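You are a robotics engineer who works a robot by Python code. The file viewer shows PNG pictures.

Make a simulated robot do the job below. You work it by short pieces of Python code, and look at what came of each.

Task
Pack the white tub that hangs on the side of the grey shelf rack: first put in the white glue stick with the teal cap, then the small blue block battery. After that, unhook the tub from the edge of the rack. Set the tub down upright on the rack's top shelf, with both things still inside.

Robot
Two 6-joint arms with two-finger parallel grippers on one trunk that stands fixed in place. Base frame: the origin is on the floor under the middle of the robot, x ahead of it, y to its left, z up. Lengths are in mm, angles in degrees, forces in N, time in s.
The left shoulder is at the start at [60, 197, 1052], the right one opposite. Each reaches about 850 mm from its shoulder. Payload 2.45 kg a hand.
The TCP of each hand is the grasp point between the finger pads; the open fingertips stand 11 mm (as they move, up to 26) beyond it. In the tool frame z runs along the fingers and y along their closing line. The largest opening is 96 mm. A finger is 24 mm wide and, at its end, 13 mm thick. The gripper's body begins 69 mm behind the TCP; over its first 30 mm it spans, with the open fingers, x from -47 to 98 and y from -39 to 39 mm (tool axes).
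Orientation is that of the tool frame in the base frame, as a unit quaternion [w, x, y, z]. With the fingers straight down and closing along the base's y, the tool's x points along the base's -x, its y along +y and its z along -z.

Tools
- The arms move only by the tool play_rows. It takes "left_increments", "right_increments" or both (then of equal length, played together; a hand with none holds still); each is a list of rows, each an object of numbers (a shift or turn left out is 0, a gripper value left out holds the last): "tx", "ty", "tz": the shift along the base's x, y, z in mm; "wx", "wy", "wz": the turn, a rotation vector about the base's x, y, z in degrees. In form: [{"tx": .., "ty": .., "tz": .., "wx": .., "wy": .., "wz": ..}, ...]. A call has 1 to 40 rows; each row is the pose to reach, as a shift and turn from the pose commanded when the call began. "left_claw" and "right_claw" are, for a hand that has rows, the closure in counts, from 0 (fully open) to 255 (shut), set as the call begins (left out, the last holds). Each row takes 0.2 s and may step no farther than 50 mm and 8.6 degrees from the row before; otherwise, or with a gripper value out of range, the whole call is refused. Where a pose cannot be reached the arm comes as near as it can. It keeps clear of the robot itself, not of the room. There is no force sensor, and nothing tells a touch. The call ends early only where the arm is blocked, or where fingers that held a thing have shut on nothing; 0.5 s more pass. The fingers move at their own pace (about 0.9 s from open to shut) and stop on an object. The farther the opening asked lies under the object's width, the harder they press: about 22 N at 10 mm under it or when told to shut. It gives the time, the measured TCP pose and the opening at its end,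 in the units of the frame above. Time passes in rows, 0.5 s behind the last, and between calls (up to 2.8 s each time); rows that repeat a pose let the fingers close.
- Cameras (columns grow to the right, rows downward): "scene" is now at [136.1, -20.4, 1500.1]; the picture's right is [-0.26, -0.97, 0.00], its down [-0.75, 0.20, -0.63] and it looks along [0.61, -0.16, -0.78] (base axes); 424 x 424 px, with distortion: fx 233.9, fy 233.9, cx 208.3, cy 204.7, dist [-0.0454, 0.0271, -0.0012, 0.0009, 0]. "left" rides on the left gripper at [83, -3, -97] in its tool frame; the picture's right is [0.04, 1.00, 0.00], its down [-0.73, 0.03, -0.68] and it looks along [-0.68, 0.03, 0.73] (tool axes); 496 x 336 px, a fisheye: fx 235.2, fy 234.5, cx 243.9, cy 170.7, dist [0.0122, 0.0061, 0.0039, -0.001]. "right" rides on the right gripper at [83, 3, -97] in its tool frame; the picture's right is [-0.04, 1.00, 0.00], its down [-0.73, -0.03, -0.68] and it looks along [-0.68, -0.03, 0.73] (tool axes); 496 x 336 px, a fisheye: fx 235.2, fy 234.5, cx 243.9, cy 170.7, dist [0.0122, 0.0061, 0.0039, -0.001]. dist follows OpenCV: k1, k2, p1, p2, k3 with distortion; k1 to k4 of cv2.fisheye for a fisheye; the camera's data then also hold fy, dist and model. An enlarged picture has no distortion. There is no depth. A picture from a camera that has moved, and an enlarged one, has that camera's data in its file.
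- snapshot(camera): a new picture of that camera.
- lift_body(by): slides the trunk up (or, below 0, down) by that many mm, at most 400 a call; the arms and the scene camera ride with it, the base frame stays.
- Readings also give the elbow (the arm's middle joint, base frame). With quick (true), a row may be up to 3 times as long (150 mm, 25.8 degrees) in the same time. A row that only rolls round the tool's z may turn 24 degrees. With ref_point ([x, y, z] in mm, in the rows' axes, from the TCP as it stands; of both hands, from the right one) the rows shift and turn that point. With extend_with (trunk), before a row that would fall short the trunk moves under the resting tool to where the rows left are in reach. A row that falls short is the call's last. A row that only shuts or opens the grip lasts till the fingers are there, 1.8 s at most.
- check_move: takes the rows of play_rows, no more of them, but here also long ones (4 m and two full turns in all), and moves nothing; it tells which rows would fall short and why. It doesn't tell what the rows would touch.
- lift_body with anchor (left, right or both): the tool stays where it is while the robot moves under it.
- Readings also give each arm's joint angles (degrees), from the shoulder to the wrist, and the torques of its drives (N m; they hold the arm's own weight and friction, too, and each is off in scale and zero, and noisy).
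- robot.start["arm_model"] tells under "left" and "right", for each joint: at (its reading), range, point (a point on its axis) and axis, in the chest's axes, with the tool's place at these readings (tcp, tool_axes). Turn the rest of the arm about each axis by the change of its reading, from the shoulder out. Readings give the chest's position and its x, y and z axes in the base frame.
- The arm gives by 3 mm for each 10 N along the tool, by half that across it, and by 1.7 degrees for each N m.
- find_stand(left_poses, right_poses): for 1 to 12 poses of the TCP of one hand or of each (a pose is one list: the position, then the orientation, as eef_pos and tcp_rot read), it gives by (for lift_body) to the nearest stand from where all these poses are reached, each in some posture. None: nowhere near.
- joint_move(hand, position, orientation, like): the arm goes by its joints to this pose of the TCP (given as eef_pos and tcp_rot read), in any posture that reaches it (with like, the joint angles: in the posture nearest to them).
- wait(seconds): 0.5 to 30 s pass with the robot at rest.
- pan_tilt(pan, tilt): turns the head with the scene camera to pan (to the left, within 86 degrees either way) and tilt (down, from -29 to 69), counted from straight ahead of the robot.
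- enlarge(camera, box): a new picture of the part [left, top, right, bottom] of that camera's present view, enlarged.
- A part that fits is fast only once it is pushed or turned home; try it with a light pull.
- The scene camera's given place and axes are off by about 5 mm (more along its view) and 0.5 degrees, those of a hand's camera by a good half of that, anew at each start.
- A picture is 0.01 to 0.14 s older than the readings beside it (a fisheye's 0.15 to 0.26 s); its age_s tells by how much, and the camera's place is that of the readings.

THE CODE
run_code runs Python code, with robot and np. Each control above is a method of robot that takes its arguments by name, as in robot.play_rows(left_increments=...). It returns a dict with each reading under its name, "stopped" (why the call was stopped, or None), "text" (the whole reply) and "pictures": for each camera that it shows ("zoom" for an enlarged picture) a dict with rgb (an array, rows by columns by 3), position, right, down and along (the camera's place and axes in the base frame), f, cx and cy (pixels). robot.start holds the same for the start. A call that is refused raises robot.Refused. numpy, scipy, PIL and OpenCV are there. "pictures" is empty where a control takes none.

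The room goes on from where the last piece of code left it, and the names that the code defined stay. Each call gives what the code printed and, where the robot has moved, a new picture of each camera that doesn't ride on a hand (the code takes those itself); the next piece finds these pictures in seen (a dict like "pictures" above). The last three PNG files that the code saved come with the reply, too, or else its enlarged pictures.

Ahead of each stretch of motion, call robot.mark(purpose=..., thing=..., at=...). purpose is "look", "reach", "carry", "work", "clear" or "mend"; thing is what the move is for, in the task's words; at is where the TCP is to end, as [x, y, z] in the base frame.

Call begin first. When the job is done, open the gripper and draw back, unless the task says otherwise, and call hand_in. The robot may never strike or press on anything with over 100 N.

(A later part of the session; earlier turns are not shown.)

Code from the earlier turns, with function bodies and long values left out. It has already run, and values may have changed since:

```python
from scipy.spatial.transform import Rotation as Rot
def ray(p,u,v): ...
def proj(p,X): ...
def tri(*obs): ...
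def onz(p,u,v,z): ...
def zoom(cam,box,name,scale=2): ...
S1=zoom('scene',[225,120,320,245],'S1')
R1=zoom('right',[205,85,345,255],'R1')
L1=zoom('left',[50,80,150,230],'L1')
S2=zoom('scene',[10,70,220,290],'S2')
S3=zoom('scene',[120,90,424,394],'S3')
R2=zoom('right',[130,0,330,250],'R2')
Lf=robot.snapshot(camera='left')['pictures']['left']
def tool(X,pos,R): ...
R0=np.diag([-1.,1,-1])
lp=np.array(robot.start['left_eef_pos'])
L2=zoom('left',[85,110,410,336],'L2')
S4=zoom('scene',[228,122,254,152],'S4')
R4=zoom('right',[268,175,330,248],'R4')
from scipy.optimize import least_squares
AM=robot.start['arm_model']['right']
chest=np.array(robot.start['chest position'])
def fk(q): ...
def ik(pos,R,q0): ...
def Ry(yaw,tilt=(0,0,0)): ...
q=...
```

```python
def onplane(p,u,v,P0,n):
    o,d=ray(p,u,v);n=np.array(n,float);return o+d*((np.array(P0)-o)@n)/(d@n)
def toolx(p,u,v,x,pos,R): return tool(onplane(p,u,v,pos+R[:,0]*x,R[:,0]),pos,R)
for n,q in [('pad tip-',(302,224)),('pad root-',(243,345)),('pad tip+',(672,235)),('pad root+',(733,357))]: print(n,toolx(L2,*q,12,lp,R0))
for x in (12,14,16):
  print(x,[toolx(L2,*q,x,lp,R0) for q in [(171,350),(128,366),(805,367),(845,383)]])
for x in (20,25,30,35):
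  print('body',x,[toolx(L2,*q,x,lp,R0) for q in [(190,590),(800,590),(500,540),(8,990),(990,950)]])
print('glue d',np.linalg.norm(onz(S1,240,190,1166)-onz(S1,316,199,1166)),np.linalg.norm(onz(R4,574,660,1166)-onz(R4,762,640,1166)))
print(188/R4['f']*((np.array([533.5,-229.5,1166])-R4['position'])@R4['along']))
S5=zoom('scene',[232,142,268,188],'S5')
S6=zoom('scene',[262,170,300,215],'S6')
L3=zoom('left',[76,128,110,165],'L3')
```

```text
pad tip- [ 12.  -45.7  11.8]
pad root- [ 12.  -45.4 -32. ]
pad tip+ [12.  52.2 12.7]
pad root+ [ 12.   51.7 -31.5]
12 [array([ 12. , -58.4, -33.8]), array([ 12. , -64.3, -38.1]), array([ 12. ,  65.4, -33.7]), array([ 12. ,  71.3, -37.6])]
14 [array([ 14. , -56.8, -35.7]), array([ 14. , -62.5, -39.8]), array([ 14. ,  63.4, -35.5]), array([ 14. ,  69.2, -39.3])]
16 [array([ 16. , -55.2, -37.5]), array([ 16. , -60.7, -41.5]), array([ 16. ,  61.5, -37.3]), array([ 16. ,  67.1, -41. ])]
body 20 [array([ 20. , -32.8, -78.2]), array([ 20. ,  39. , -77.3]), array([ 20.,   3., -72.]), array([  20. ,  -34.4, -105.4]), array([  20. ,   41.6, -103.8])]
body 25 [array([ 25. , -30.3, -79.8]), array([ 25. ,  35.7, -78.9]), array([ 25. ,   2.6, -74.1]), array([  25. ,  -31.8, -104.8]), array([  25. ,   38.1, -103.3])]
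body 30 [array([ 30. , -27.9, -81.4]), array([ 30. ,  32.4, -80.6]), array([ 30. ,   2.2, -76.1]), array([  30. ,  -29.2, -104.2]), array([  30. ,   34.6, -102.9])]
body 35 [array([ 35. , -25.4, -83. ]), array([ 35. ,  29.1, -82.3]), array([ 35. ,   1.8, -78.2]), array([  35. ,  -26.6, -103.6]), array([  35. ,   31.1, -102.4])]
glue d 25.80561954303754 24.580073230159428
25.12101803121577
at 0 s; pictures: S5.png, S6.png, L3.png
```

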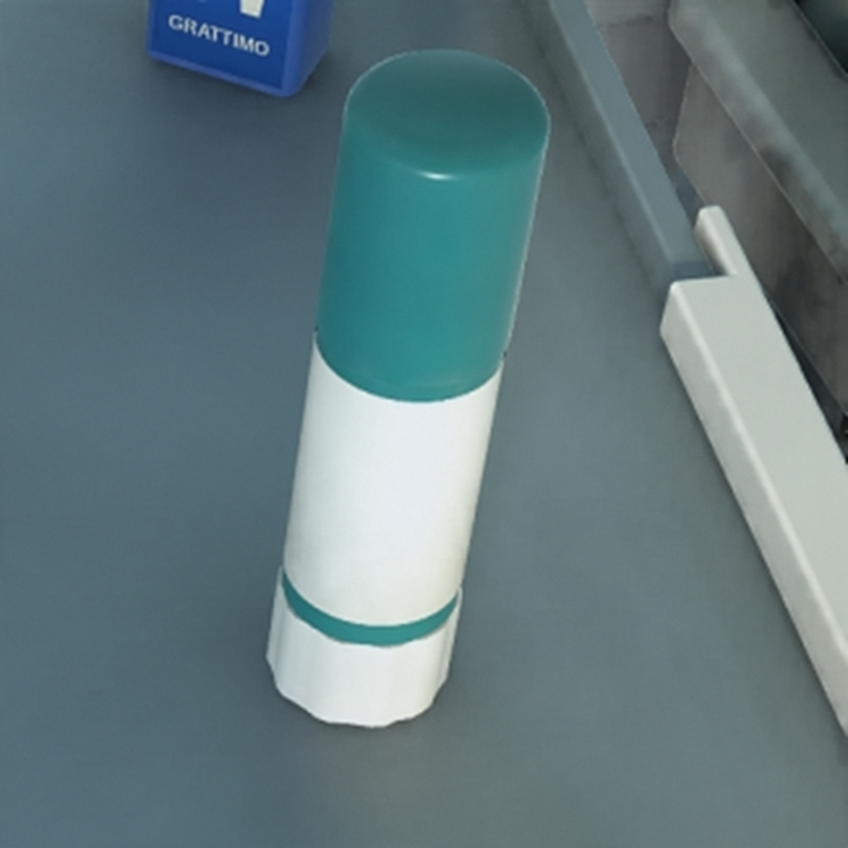

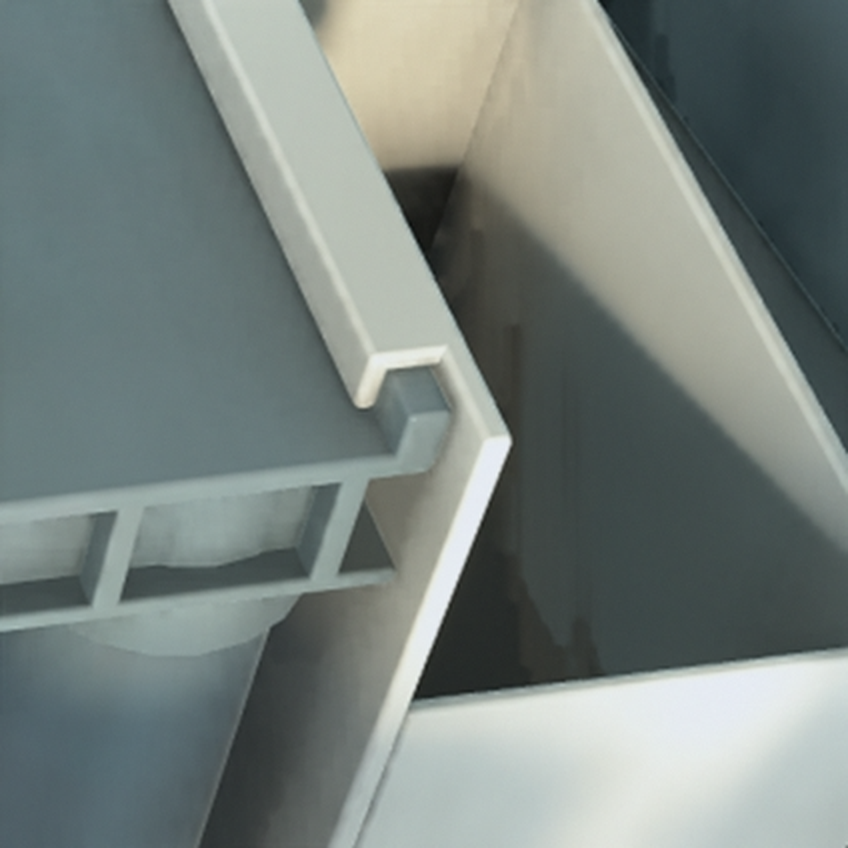

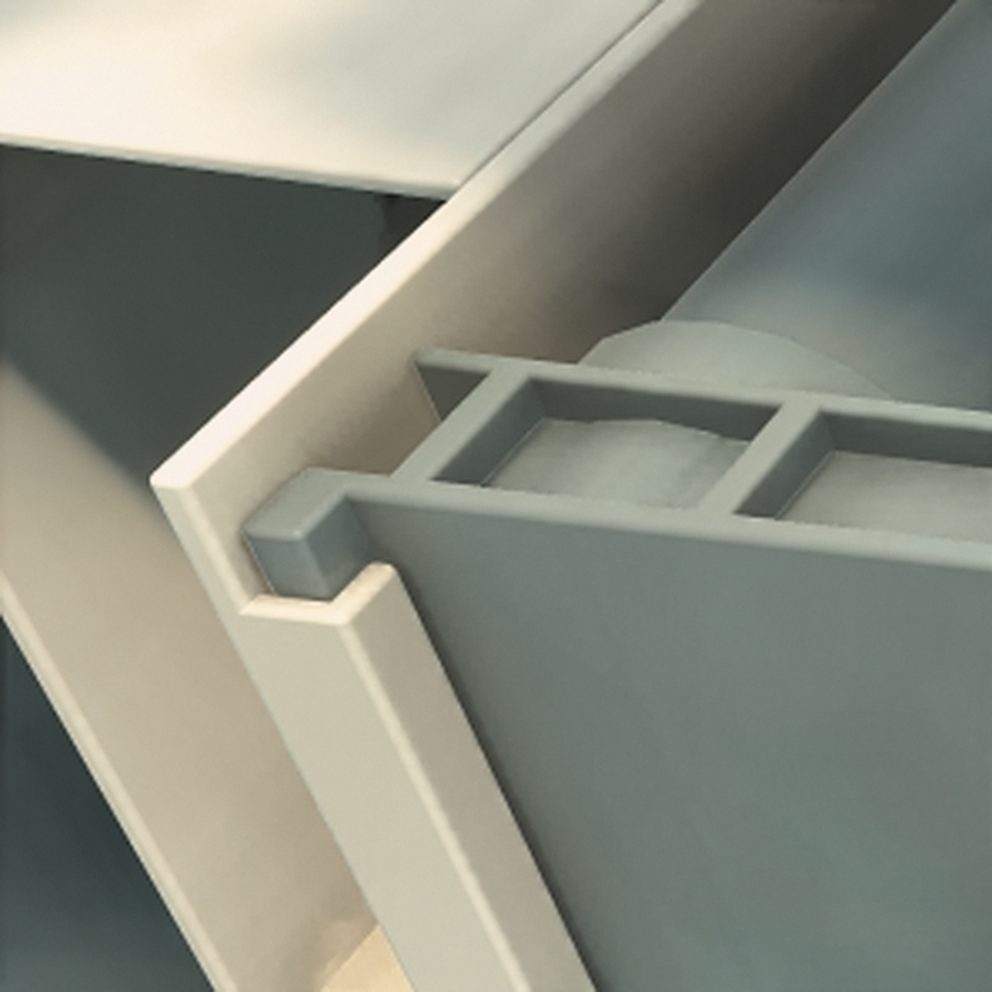

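```python
from scipy.interpolate import PchipInterpolator
def q2R(q): return Rot.from_quat([q[1],q[2],q[3],q[0]]).as_matrix()
cmd=[np.array(robot.start['right_eef_pos']),q2R(robot.start['right_tcp_rot'])]
last=robot.start
def plan(wps,v=35,w=6,start=None,nmin=3):
    p0,Rs=start or cmd
    Pn=[np.zeros(6)]+[np.r_[np.array(p,float)-p0,np.degrees(Rot.from_matrix(R@Rs.T).as_rotvec())] for p,R in wps]
    Pn=np.array(Pn);d=np.diff(Pn,axis=0)
    s=np.r_[0,np.cumsum(np.maximum(np.maximum(np.linalg.norm(d[:,:3],axis=1)/v,np.linalg.norm(d[:,3:],axis=1)/w),1e-3))]
    f=PchipInterpolator(s,Pn);n=max(nmin,int(np.ceil(s[-1]*1.3)))
    t=np.arange(1,n+1)/n;e=.45*t+.55*(3*t*t-2*t**3)
    return [dict(zip(('tx','ty','tz','wx','wy','wz'),map(float,r))) for r in f(e*s[-1])]
def show(r):
    print('stopped',r['stopped'],'t',r['clock'],'pos',r['right_eef_pos'],'cmd',cmd[0].round(1),'roterr',np.degrees(Rot.from_matrix(q2R(r['right_tcp_rot'])@cmd[1].T).as_rotvec()).round(2),'w',r['right_gripper_width'])
    print(' q',r['right_joint angles'],'tau',r['right_joint torques'],'elbow',r['right_elbow'],'chest',r['chest position'])
def go(wps,claw=None,**k):
    global last
    rows=plan(wps,**k);a={} if claw is None else {'right_claw':int(claw)}
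    r=robot.play_rows(right_increments=rows,**a);last=r
    cmd[0]=np.array(wps[-1][0],float);cmd[1]=wps[-1][1]
    show(r)
    if r['stopped']: print(r['text'])
    return r
def grip(c):
    global last
    last=robot.play_rows(right_increments=[{'tx':0}],right_claw=int(c));show(last);return last
def chk(wps,start=None,**k): print(robot.check_move(right_increments=plan(wps,start=start,**k))['text'])
def meas(): return np.array(last['right_eef_pos']),q2R(last['right_tcp_rot'])
def rz(box,name,scale=2):
    p=zoom('right',box,name,scale);p['tcp']=meas();return p
for p in (R1,R2,R4): p['tcp']=meas()
RG=Ry(-6.2)
chk([((505,-229,1208),RG)])
q=ik(np.array([533,-229,1170.]),RG,AM['at'])[0]
def Rt(yaw,fwd=0,out=0): return Rot.from_euler('z',yaw,degrees=True).as_matrix()@Rot.from_euler('x',out,degrees=True).as_matrix()@Rot.from_euler('y',-fwd,degrees=True).as_matrix()@R0
for n,p,R in [('lift',(533,-229,1205),RG),('over',(555,-345,1200),Rt(-6,0,7)),('in',(555,-345,975),Rt(-6,0,7)),('bat',(666,-266,1128),Rt(46,30)),('bat',(666,-266,1128),Rt(46,38)),('bat up',(650,-280,1160),Rt(46,38)),('bat',(666,-258,1128),Rt(-44,25)),('bat up',(650,-245,1160),Rt(-44,25)),('tub',(519,-382,1020),Rt(-6,22)),('up',(519,-395,1255),Rt(-6,22)),('fin',(570,-210,1250),Rt(-6,22)),('ret',(540,-210,1300),Rt(-6,22))]:
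    q1,e=ik(np.array(p,float),R,q);pts=fk(q1)[2]
    print(n,q1.round(0),round(e,1),'elbow',pts[3].round(),pts[4].round(),pts[5].round())
R5=rz([85,110,410,280],'R5')
```

```text
every row is in reach
lift [-12.  34.   0.  42. -21. 107.  12.] 0.0 elbow [ 271. -245. 1309.] [ 349. -249. 1368.] [ 533. -229. 1427.]
over [  4.  44.   0.  13. -15. 119.  -6.] 12.9 elbow [ 319. -289. 1247.] [ 376. -320. 1319.] [ 539. -368. 1414.]
in [ 13.  36.   0.  73. -14.  68.  -3.] 0.0 elbow [ 278. -331. 1270.] [ 373. -354. 1267.] [ 552. -372. 1195.]
bat [  5.  44.   0.  36.   4.  80. -55.] 0.0 elbow [ 316. -294. 1248.] [ 399. -318. 1294.] [ 589. -346. 1320.]
bat [  8.  38.   0.  49.  13.  69. -60.] 0.0 elbow [ 291. -311. 1269.] [ 379. -336. 1302.] [ 571. -364. 1303.]
bat up [  8.  35.   0.  46.  12.  74. -60.] 0.0 elbow [ 281. -314. 1277.] [ 365. -342. 1318.] [ 555. -378. 1335.]
bat [-10.  46.   0.  41. -40.  81.  53.] 0.0 elbow [ 321. -224. 1263.] [ 408. -222. 1307.] [ 599. -193. 1329.]
bat up [-13.  44.   0.  40. -40.  86.  53.] 0.0 elbow [ 311. -217. 1275.] [ 395. -214. 1325.] [ 583. -180. 1361.]
tub [ 16.  14.   0. 101. -23.  39.   1.] 0.0 elbow [ 174. -335. 1336.] [ 268. -358. 1320.] [ 436. -373. 1225.]
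up [  6.  16.   0.  53. -18.  86.  -6.] 0.0 elbow [ 185. -316. 1340.] [ 257. -346. 1400.] [ 436. -386. 1460.]
fin [-18.  26.   0.  52. -27.  86.  18.] 0.0 elbow [ 229. -246. 1339.] [ 307. -241. 1398.] [ 487. -201. 1455.]
ret [-21.  25.   0.  43. -28.  97.  16.] 0.0 elbow [ 223. -238. 1343.] [ 290. -237. 1415.] [ 457. -201. 1505.]
at 0 s; pictures: scene, R5.png
```

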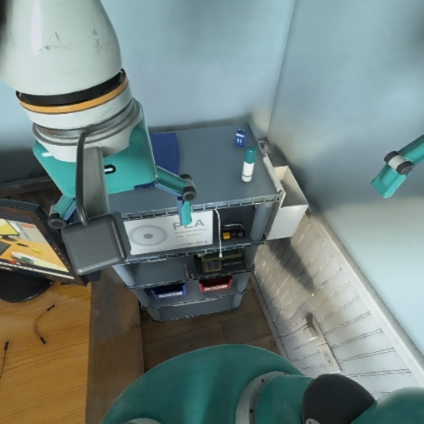

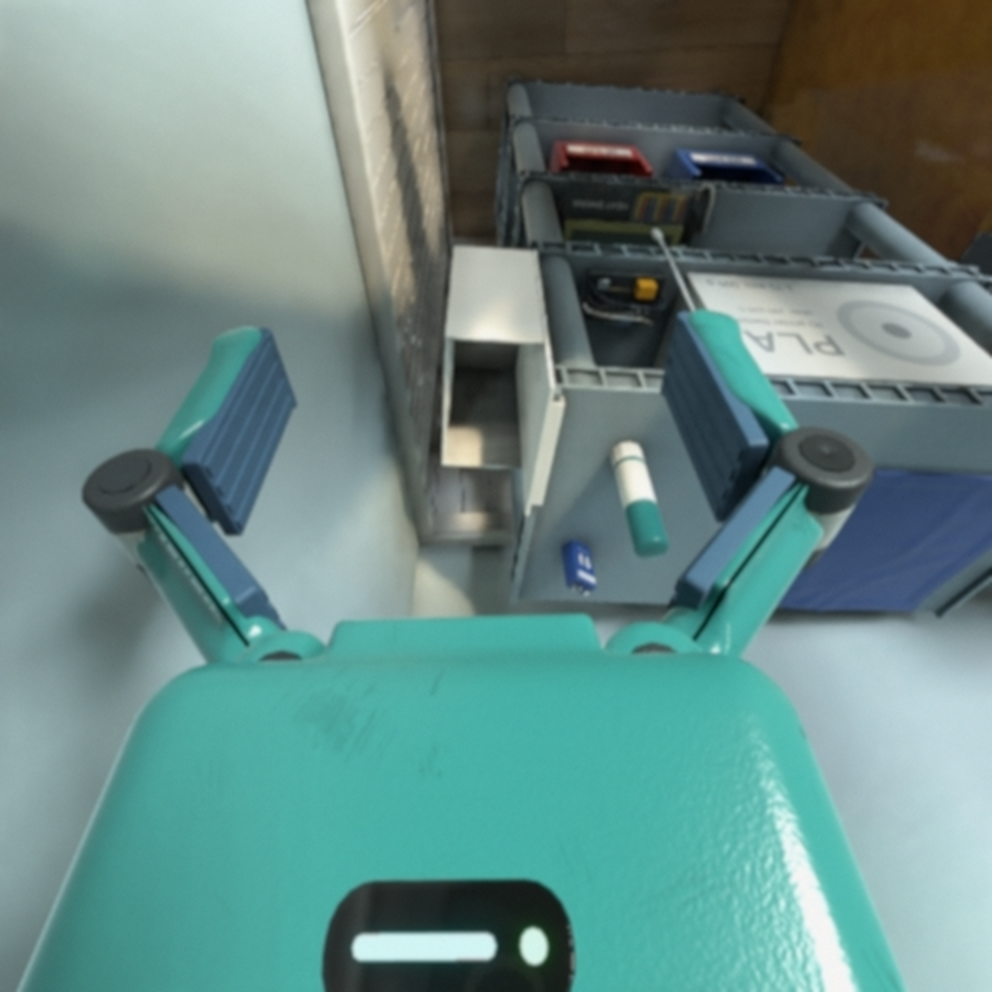

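```python
rp,rR=meas()
for n,q in [('pad tip-',(271,328)),('pad root-',(203,464)),('pad tip+',(679,313)),('pad root+',(749,446))]: print(n,toolx(R5,*q,12,rp,rR))
for n,q in [('far tip-',(297,404)),('far root-',(242,535)),('far tip+',(662,392)),('far root+',(722,521))]: print(n,toolx(R5,*q,-12,rp,rR))
robot.mark(purpose='reach',thing='white glue stick with the teal cap',at=[534,-229,1170])
go([((505,-226,1208),RG)],claw=100)
A1=rz([85,20,410,280],'A1')
A2=rz([200,110,300,230],'A2')
S7=zoom('scene',[180,0,424,260],'S7')
```

```text
pad tip- [ 12.  -48.8  10.7]
pad root- [ 12.  -48.9 -31.9]
pad tip+ [12.  45.6 11.1]
pad root+ [ 12.   46.6 -31.2]
far tip- [-12.  -49.2  11.1]
far root- [-12.  -50.6 -30. ]
far tip+ [-12.   46.1  11.4]
far root+ [-12.   48.6 -29.4]
stopped None t 3.1 pos [506.9, -225.6, 1208.9] cmd [ 505. -226. 1208.] roterr [-0.12 -0.11 -0.1 ] w 57.9
 q [-13.0, 26.7, 0.0, 53.2, -20.1, 103.7, 15.1] tau [-3.37, -9.07, -0.19, -8.52, -0.03, 0.09, 0.0] elbow [237.4, -255.5, 1333.2] chest [0.7, -0.3, 1049.5]
at 3 s; pictures: scene, A1.png, A2.png, S7.png
```

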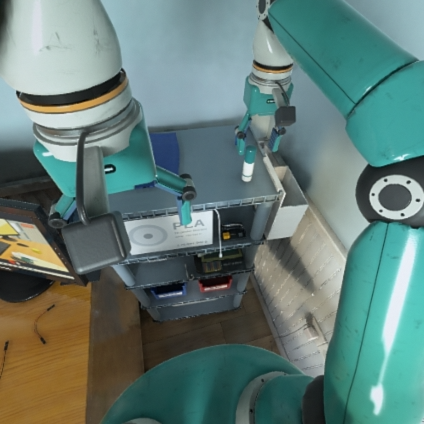

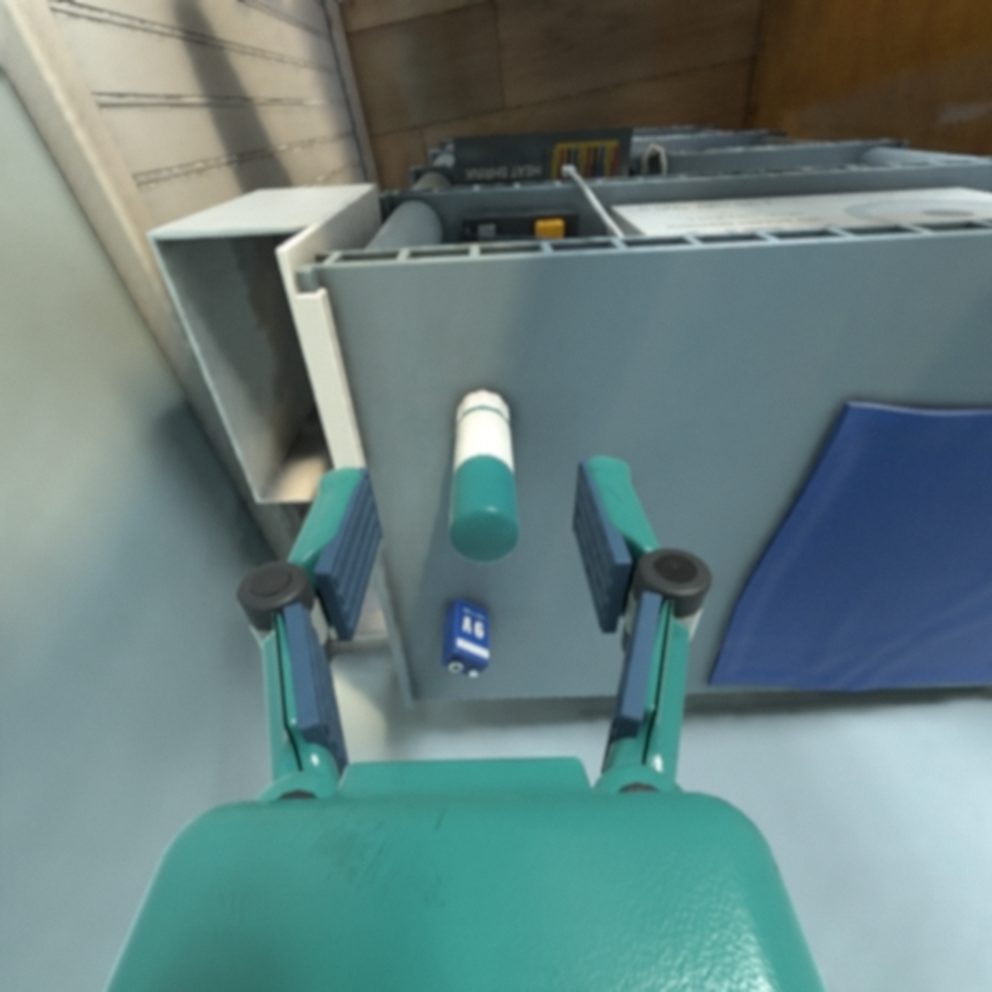

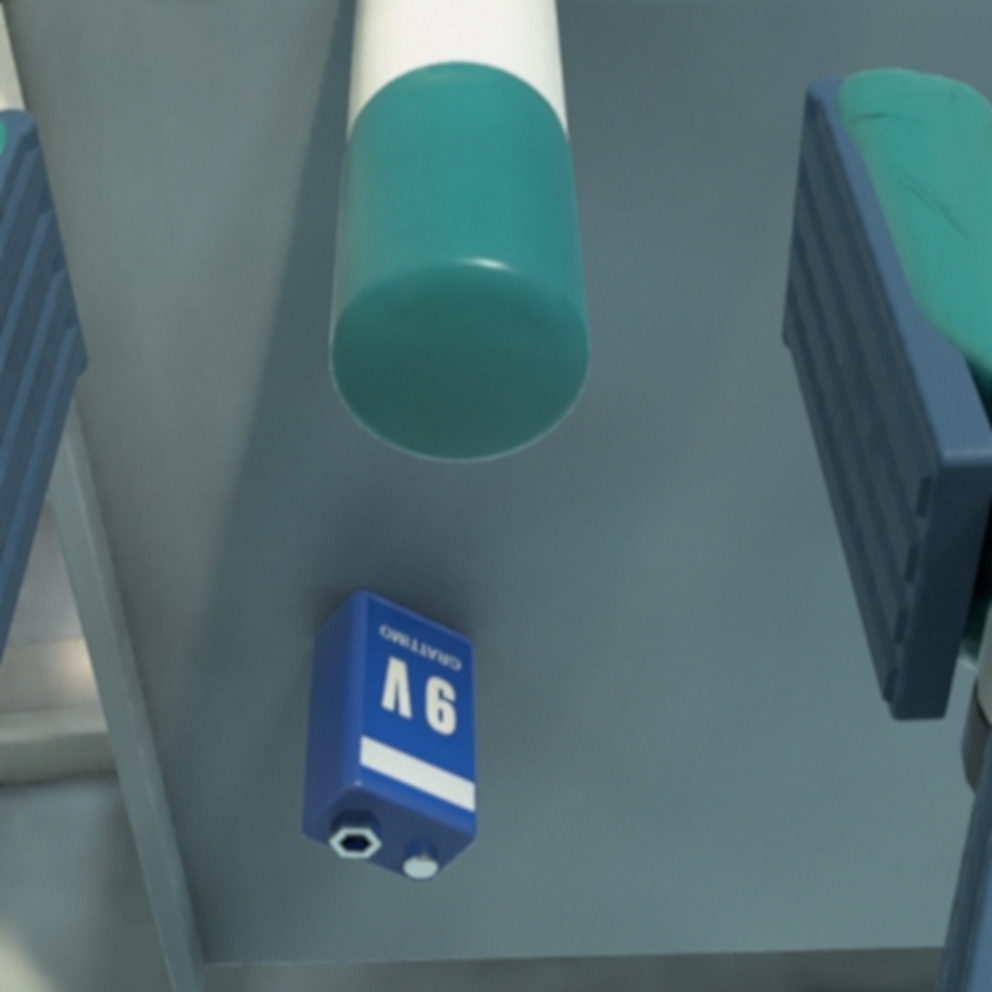

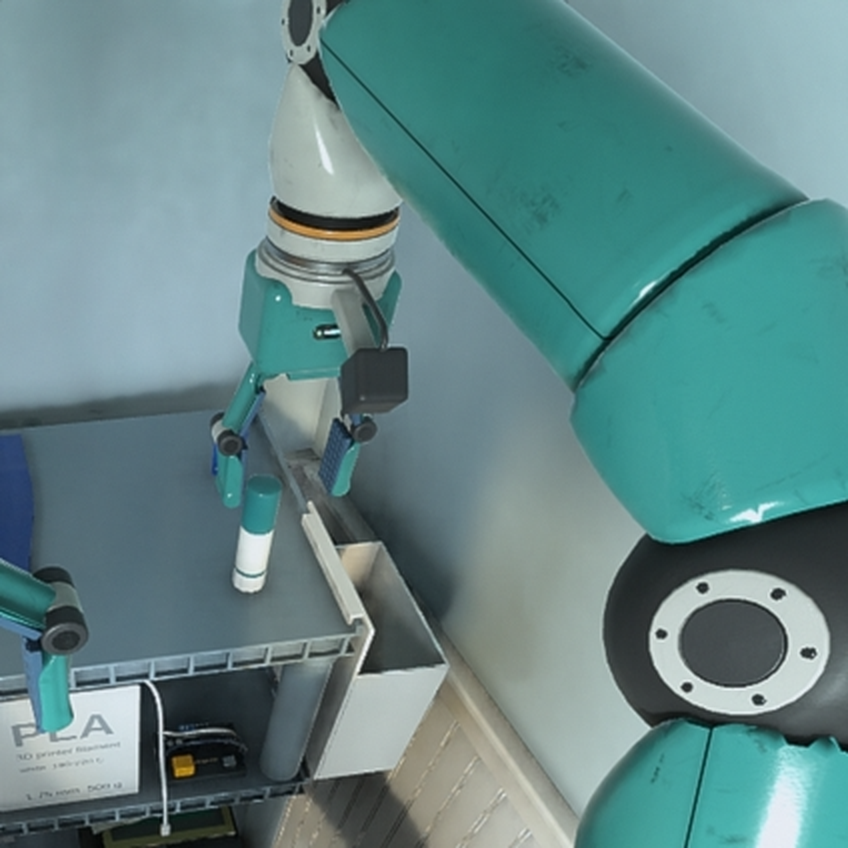

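```python
A3=rz([100,20,220,150],'A3')
```

```text
at 3 s; pictures: A3.png
```

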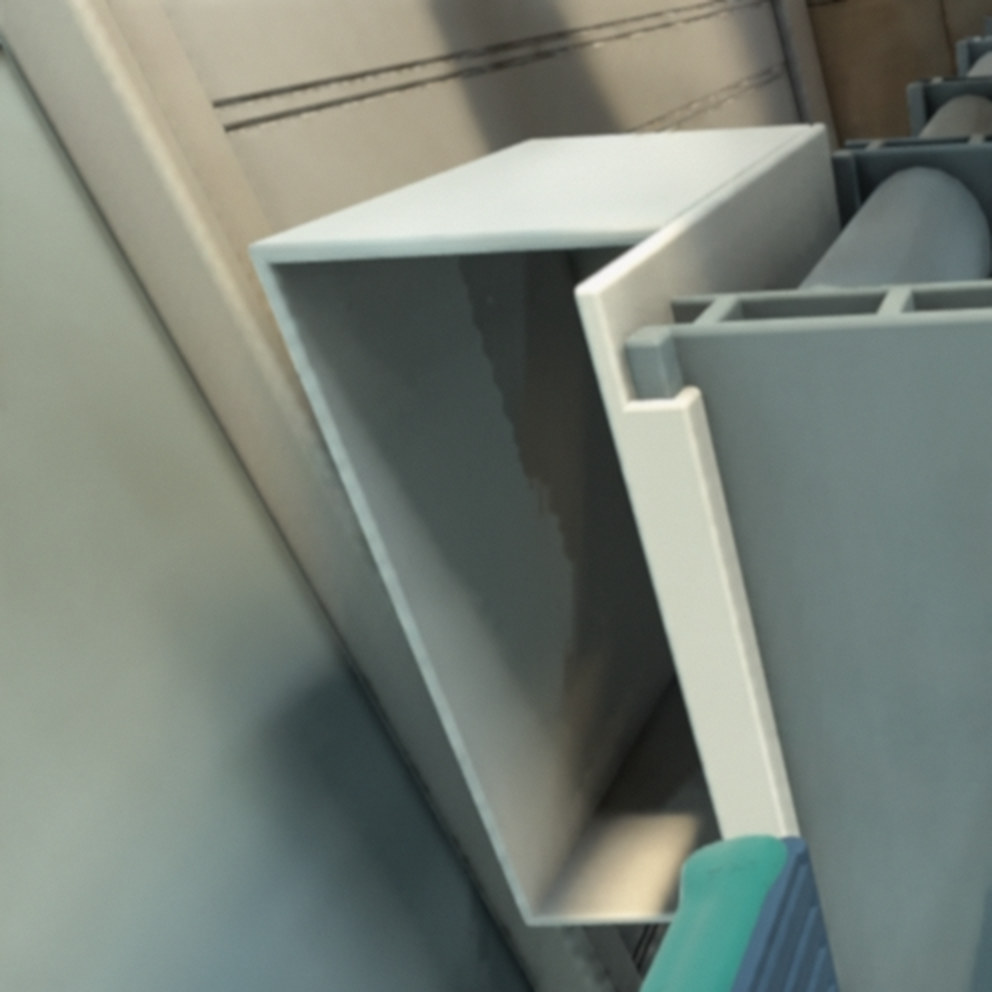

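```python
for p in (S1,S2,S3,S4,S5,S6,S7): p['cam']=0
for p in (R1,R2,R4,R5,A1,A2,A3): p['cam']=1
for p in (L1,L2,L3): p['cam']=2
E=np.zeros((3,6))
def cor(p,e=None):
    e=(E if e is None else e)[p['cam']]
    B=np.stack([p['right'],p['down'],p['along']],1)
    B2=B@Rot.from_rotvec(np.radians(e[3:])).as_matrix()
    q=dict(p);q['position']=p['position']+B@e[:3];q['right'],q['down'],q['along']=B2.T
    return q
OB={
'rim near outer':[(S1,666,571),(R1,233,326),(L1,281,342),(A3,250,246)],
'rim far outer':[(S1,526,313),(R1,224,610),(L1,451,642),(A3,526,924)],
'rim near inner':[(S1,475,593),(R1,448,338),(L1,512,372),(A3,657,233)],
'bot near outer':[(S1,553,788),(R1,251,126),(L1,527,166),(A3,530,139)],
'bot near back':[(S1,384,810),(R1,434,138),(L1,716,192),(A3,824,124)],
'back top near':[(S6,511,441),(R1,465,441),(L3,151,481),(A3,575,290)],
'back top far':[(S5,720,206),(R1,410,721)],
'lip near top':[(S6,372,354),(R1,494,475),(L3,346,622),(A3,686,405)],
'lip far top':[(S5,672,282),(R4,91,418)],
'shelf corner':[(S6,395,455),(L3,347,495),(A3,672,334)],
'rail far':[(S1,257,15),(R1,383,920),(A1,409,705)],
'shelf far':[(S4,586,58),(A2,206,964),(R1,395,908)],
'glue top':[(S5,447,113),(R4,668,654),(A2,461,361)],
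'bat neg':[(S4,496,252),(R4,274,861),(A2,355,842)],
'bat pos':[(S4,377,221),(R4,323,885),(A2,421,866)],
'l1':[(S4,290,325),(R4,371,835),(A2,474,811)],
'l2':[(S4,498,385),(R4,287,795),(A2,361,765)],
'l3':[(S4,493,435),(R4,283,763),(A2,362,737)],
'l4':[(S4,287,374),(R4,366,803),(A2,474,783)],
'wall':[(S1,383,118),(R1,172,793)],
'cloth near':[(A1,845,404),(L2,394,347)],
'cloth far':[(A1,711,684),(L2,384,472),(S2,662,243)],
}
FIX=[]
for (p,pos,R) in ((R5,rp,rR),):
    for uv,t in [((271,328),(12,-48,11)),((679,313),(12,48,11)),((297,404),(-12,-48,11)),((662,392),(-12,48,11)),((203,464),(12,-48,-31)),((749,446),(12,48,-31))]:
        FIX.append((p,uv,pos+R@np.array(t,float)))
def ba():
    global E,PT
    names=list(OB);X0=np.array([tri(*OB[n])[0] for n in names])
    def f(x):
        e=x[:18].reshape(3,6);X=x[18:].reshape(-1,3)
        r=[(e/np.array([[5,5,8,.5,.5,.5],[3,3,4,.3,.3,.3],[3,3,4,.3,.3,.3]])).ravel()]
        for n,Xi in zip(names,X):
            for p,u,v in OB[n]:
                o,d=ray(cor(p,e),u,v);r.append(np.cross(Xi-o,d)/(.4+.0015*np.linalg.norm(Xi-o)))
        for p,uv,Xi in FIX:
            o,d=ray(cor(p,e),*uv);r.append(np.cross(Xi-o,d)/1.)
        return np.concatenate(r)
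    s=least_squares(f,np.r_[np.zeros(18),X0.ravel()],loss='soft_l1')
    E=s.x[:18].reshape(3,6);print(E.round(2))
    PT={}
    for n in names:
        t=tri(*[(cor(p),u,v) for p,u,v in OB[n]]);PT[n]=t[0];print(n,t)
ba()
ap,aR=meas()
for n,q,x in [('tip-',(367,470),12),('tip+',(581,462),12),('kn-',(238,594),14),('kn+',(711,580),14),('knc-',(270,581),14),('knc+',(675,568),14),('link-',(274,780),9),('link+',(678,778),9),('root-',(261,798),12),('root+',(684,790),12)]: print(n,toolx(cor(A1),*q,x,ap,aR))
print(onz(cor(A1),483,390,1069))
```

```text
[[-0.05 -0.44  5.71  0.18 -0.26  0.04]
 [ 1.52 -0.25 -0.93 -0.08 -0.01  0.06]
 [-0.33 -0.48 -0.26 -0.16 -0.    0.12]]
rim near outer (array([ 445.1, -372.2, 1025.2]), [0.3, 0.3, 0.1, 0.3])
rim far outer (array([ 595.6, -389.3, 1025.3]), [0.3, 0.1, 0.1, 0.2])
rim near inner (array([ 454.1, -295.9, 1025.4]), [0.3, 0.6, 0.1, 0.6])
bot near outer (array([ 445.4, -371.4,  867. ]), [0.5, 0.6, 0.3, 0.7])
bot near back (array([ 454. , -289.3,  868.7]), [0.9, 0.5, 0.5, 0.4])
back top near (array([ 453.4, -294.5, 1081.9]), [0.7, 0.8, 0.1, 0.2])
back top far (array([ 604.4, -310.6, 1081.7]), [0.3, 0.3])
lip near top (array([ 471. , -284. , 1081.4]), [0.4, 0.6, 0.4, 0.2])
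lip far top (array([ 589.8, -296.4, 1082. ]), [0.1, 0.1])
shelf corner (array([ 462.7, -285.7, 1071. ]), [0.2, 0.1, 0.0])
rail far (array([ 769.9, -321.9, 1079.6]), [1.3, 0.3, 1.6])
shelf far (array([ 765.3, -315.9, 1076.5]), [0.3, 0.8, 0.5])
glue top (array([ 536.4, -227.3, 1165.4]), [0.2, 0.1, 0.2])
bat neg (array([ 671.1, -264.3, 1119. ]), [0.2, 0.5, 0.3])
bat pos (array([ 679.8, -254.7, 1118.8]), [0.2, 0.3, 0.2])
l1 (array([ 676.8, -245.1, 1110.6]), [0.2, 0.1, 0.2])
l2 (array([ 660.9, -261.7, 1111.2]), [0.3, 0.1, 0.2])
l3 (array([ 660.7, -261.7, 1105.3]), [0.2, 0.2, 0.3])
l4 (array([ 676.5, -245.2, 1104.6]), [0.3, 0.5, 0.4])
wall (array([ 848.2, -448.5,  948.8]), [0.5, 0.5])
cloth near (array([ 555.1,  -54.8, 1073.5]), [0.0, 0.0])
cloth far (array([ 776.7,  -84.7, 1077.7]), [0.2, 0.5, 0.4])
tip- [ 12.  -29.3  22.4]
tip+ [12.  28.7 22.4]
kn- [ 14.  -46.9 -26.4]
kn+ [ 14.   46.5 -26.6]
knc- [ 14.  -41.5 -22.9]
knc+ [ 14.   40.6 -22.9]
link- [  9.  -30.5 -62.5]
link+ [  9.   30.7 -63.5]
root- [ 12.  -30.2 -66.6]
root+ [ 12.   30.  -66.7]
[ 524.1 -225.7 1069. ]
at 3 s; pictures: none, as the robot has not moved
```

```python
cmd[0]=meas()[0]-np.array([.4,0,.2])
go([((530,-226.8,1192),RG),((536.4,-227.3,1172),RG)],v=18)
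grip(255)
B1=rz([150,60,350,260],'B1')
```

```text
stopped None t 4.3 pos [535.9, -228.2, 1172.0] cmd [ 536.4 -227.3 1172. ] roterr [ 0.    0.   -0.11] w 57.9
 q [-10.7, 30.9, 0.0, 53.2, -20.0, 99.1, 14.3] tau [-3.52, -10.95, -0.14, -8.37, 0.05, -0.06, 0.03] elbow [257.9, -253.8, 1315.7] chest [0.9, -0.4, 1049.5]
stopped None t 5.3 pos [536.0, -226.7, 1173.4] cmd [ 536.4 -227.3 1172. ] roterr [ 0.    0.   -0.11] w 24.8
 q [-10.7, 31.0, 0.0, 53.0, -20.0, 99.3, 14.3] tau [-3.64, -10.47, -0.14, -8.72, 0.0, 0.0, 0.03] elbow [257.9, -253.8, 1315.7] chest [0.8, -0.3, 1049.5]
at 5 s; pictures: scene, B1.png
```

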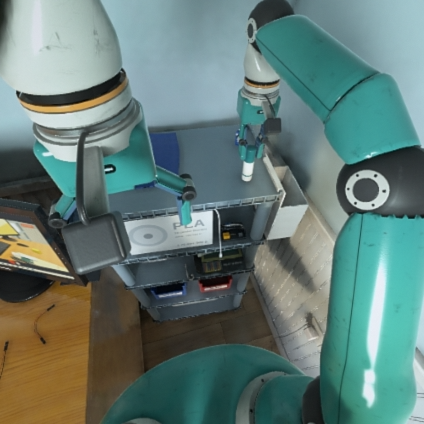

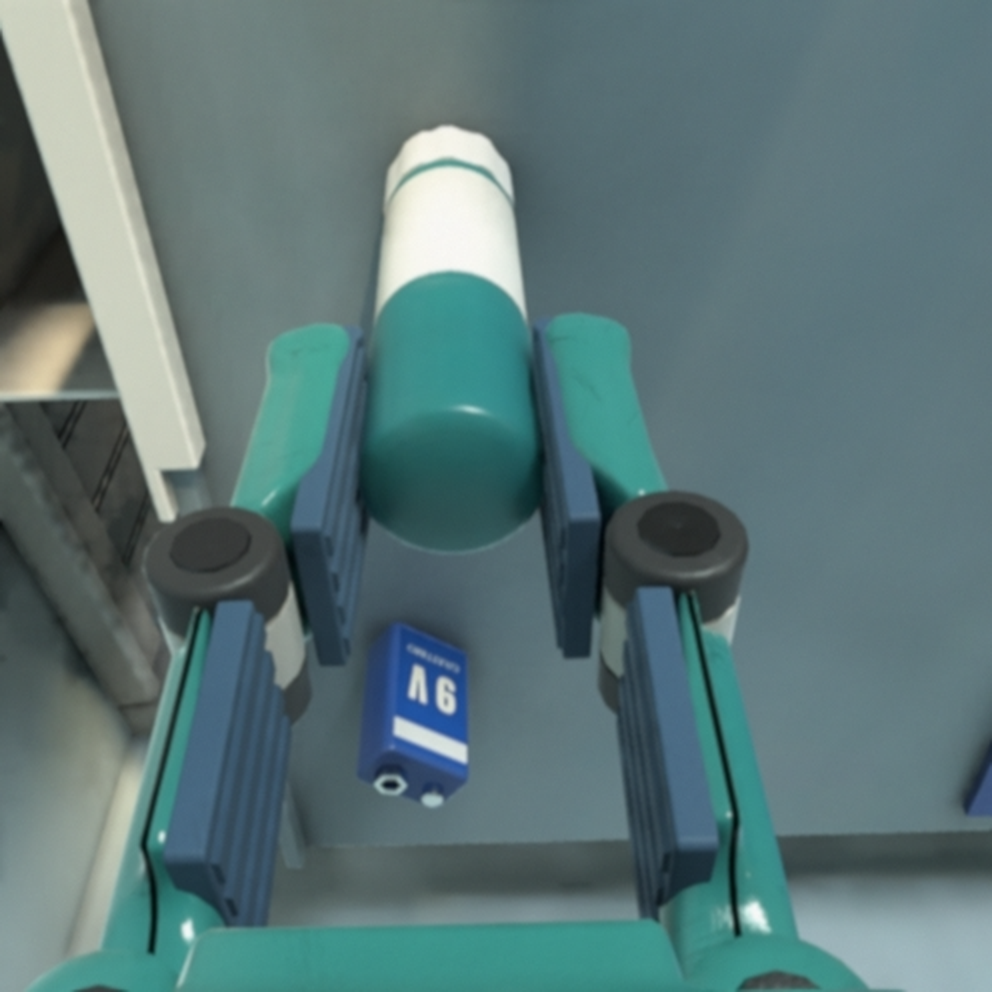

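```python
TY=-6.3
U=np.array([np.cos(np.radians(TY)),np.sin(np.radians(TY)),0]);W=np.array([U[1],-U[0],0]);O=np.array([454.1,-295.6,0])
def T(u,w,z): return O+u*U+w*W+np.array([0,0,z])
def uw(X): X=np.array(X)-O;return np.array([X@U,X@W,X[2]]).round(1)
RI=Rt(TY,0,6)
wp=[((534,-232,1200),RG),((518,-285,1205),Rt(TY,0,2)),(T(48,40,1188),Rt(TY,0,5)),(T(48,39,1140),RI),(T(48,37,1070),RI)]
chk(wp,v=28)
robot.mark(purpose='carry',thing='white glue stick with the teal cap',at=T(48,36,974).round().tolist())
go(wp,v=28)
C1=rz([140,50,350,260],'C1');C1['cam']=1
S8=zoom('scene',[240,100,350,245],'S8');S8['cam']=0
L4=zoom('left',[20,90,130,240],'L4');L4['cam']=2
```

```text
every row is in reach
stopped None t 8.4 pos [495.2, -338.0, 1069.6] cmd [ 497.7 -337.6 1070. ] roterr [-0.38 -0.11 -0.02] w 24.8
 q [9.3, 20.6, 0.0, 80.3, -14.5, 76.4, 0.0] tau [-3.15, -10.67, -0.22, -9.54, 0.16, 0.1, 0.03] elbow [208.9, -325.2, 1324.4] chest [0.7, -0.3, 1049.5]
at 8 s; pictures: scene, C1.png, S8.png, L4.png
```

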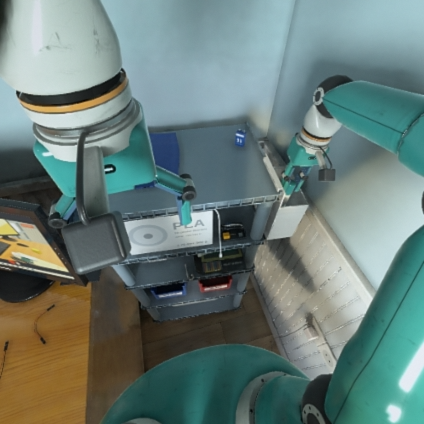

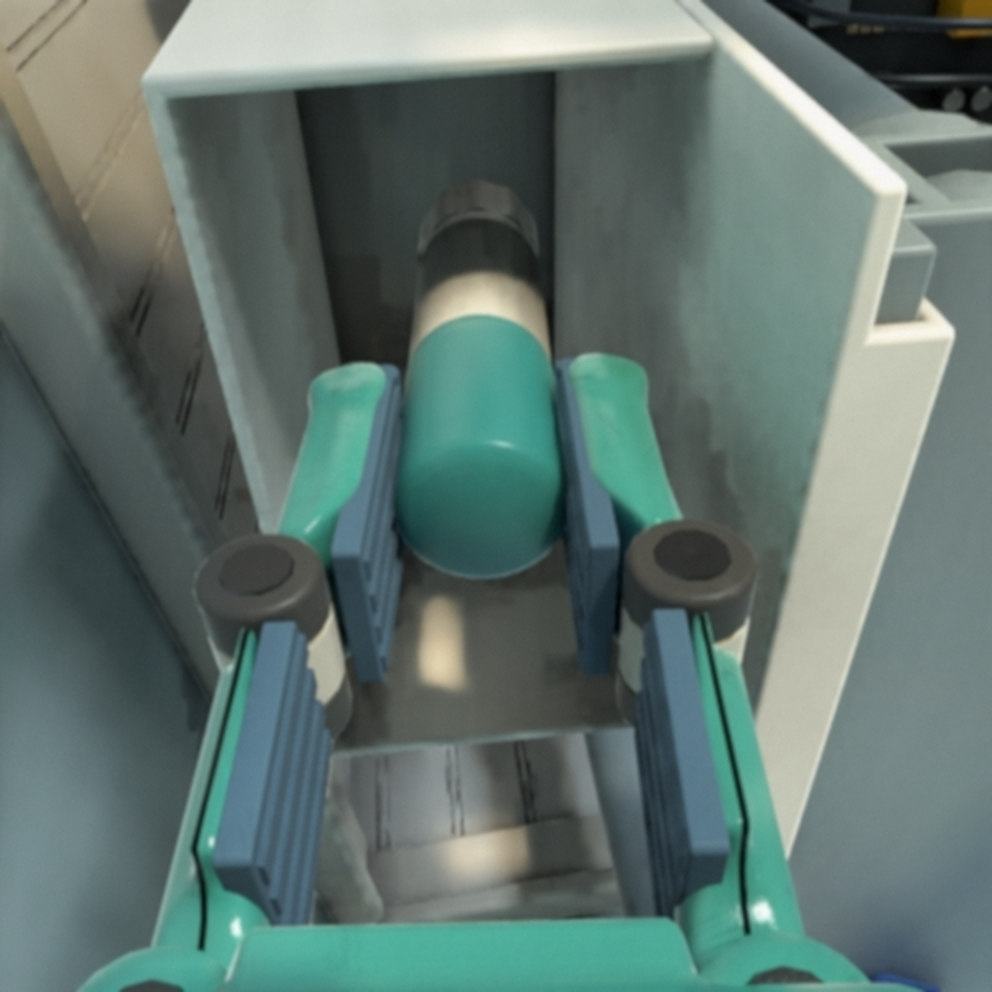

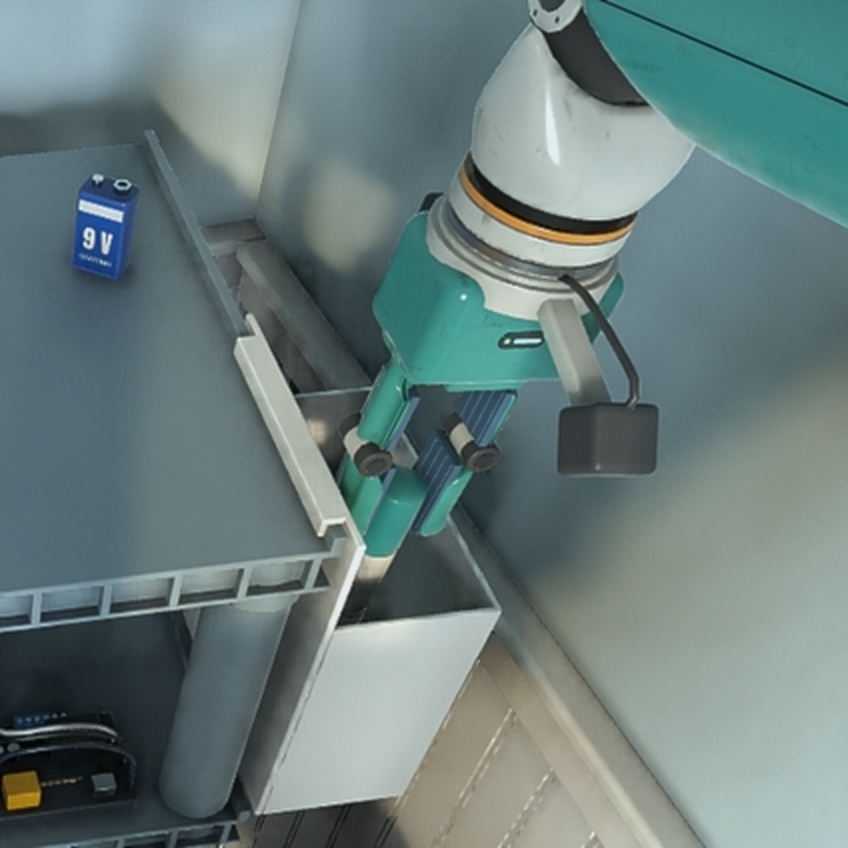

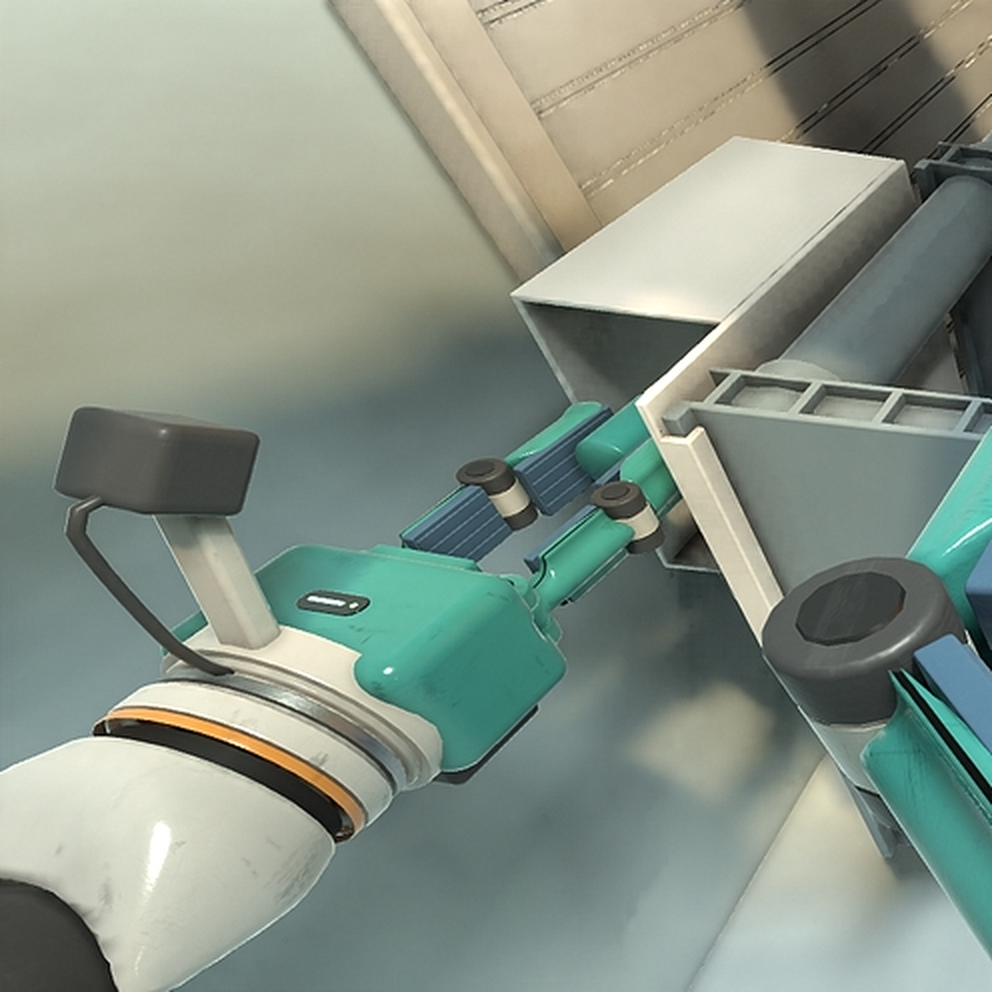

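```python
c=cor(C1);cp,cR=meas()
print('tcp',uw(cp))
for n,q,z in [('rim outer',(143,79),1025.3),('rim outer in',(165,99),1025.3),('rim inner',(713,42),1025.3),('back top',(882,194),1081.8),('back far',(755,730),1081.8),('outer mid',(275,500),1025.3),('far rim',(480,747),1025.3)]: print(n,uw(onz(c,*q,z)))
for n,q in [('floor out',(298,92)),('floor out',(340,365)),('floor in',(556,72)),('floor in',(554,350))]: print(n,uw(onz(c,*q,870)))
for n,q,x in [('kn-',(196,585),14),('kn+',(756,570),14),('l-',(153,945),5),('l+',(802,935),5),('root-',(78,990),10),('root+',(880,990),10)]: print(n,toolx(c,*q,x,cp,cR))
for a,b in [((374,464),(615,491)),((483,461),(482,469)),((463,295),(391,669)),((509,341),(353,605))]:
    X=tri((cor(S8),*a),(cor(L4),*b));print(X,tool(X[0],cp,cR))
```

```text
tcp [  45.5   37.6 1069.6]
rim outer [  -2.8   77.4 1025.3]
rim outer in [-2.0000e-01  7.5200e+01  1.0253e+03]
rim inner [  -2.3   -1.1 1025.3]
back top [  -2.2   -1.8 1081.8]
back far [  79.9   -2.  1081.8]
outer mid [  69.6   73.7 1025.3]
far rim [ 151.2   38.9 1025.3]
floor out [ 41.4  72.  870. ]
floor out [129.8  73.1 870. ]
floor in [ 41.1  -2.9 870. ]
floor in [131.2  -2.8 870. ]
kn- [ 14.  -30.7 -23.9]
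kn+ [ 14.   30.2 -24.3]
l- [  5.  -28.4 -60.5]
l+ [  5.   27.9 -60.8]
root- [ 10.  -31.3 -66.6]
root+ [ 10.   31.2 -67.8]
(array([ 481.9, -308.1, 1097.9]), [0.2, 0.2]) [ 16.4  30.9 -25.4]
(array([ 478.8, -359.6, 1090.1]), [0.4, 0.4]) [ 13.9 -21.1 -22.7]
(array([ 475.8, -315.1, 1187.8]), [0.1, 0.1]) [  21.5   32.1 -115.7]
(array([ 468.4, -336.6, 1168.4]), [0.4, 0.4]) [ 26.5   8.2 -98.5]
at 8 s; pictures: none, as the robot has not moved
```

```python
go([(T(48,35,974.5),RI)],v=20)
D1=rz([140,50,350,260],'D1');D1['cam']=1
S9=zoom('scene',[240,130,340,245],'S9');S9['cam']=0
L5=zoom('left',[20,90,130,240],'L5');L5['cam']=2
```

```text
stopped None t 10.1 pos [495.7, -335.8, 975.8] cmd [ 498.  -335.7  974.5] roterr [-0.03 -0.02  0.1 ] w 24.8
 q [13.2, 25.0, 0.0, 91.6, -15.7, 60.4, 0.4] tau [-3.07, -11.18, -0.15, -8.21, 0.08, -0.06, 0.07] elbow [227.2, -334.8, 1309.6] chest [0.9, -0.4, 1049.5]
at 10 s; pictures: scene, D1.png, S9.png, L5.png
```

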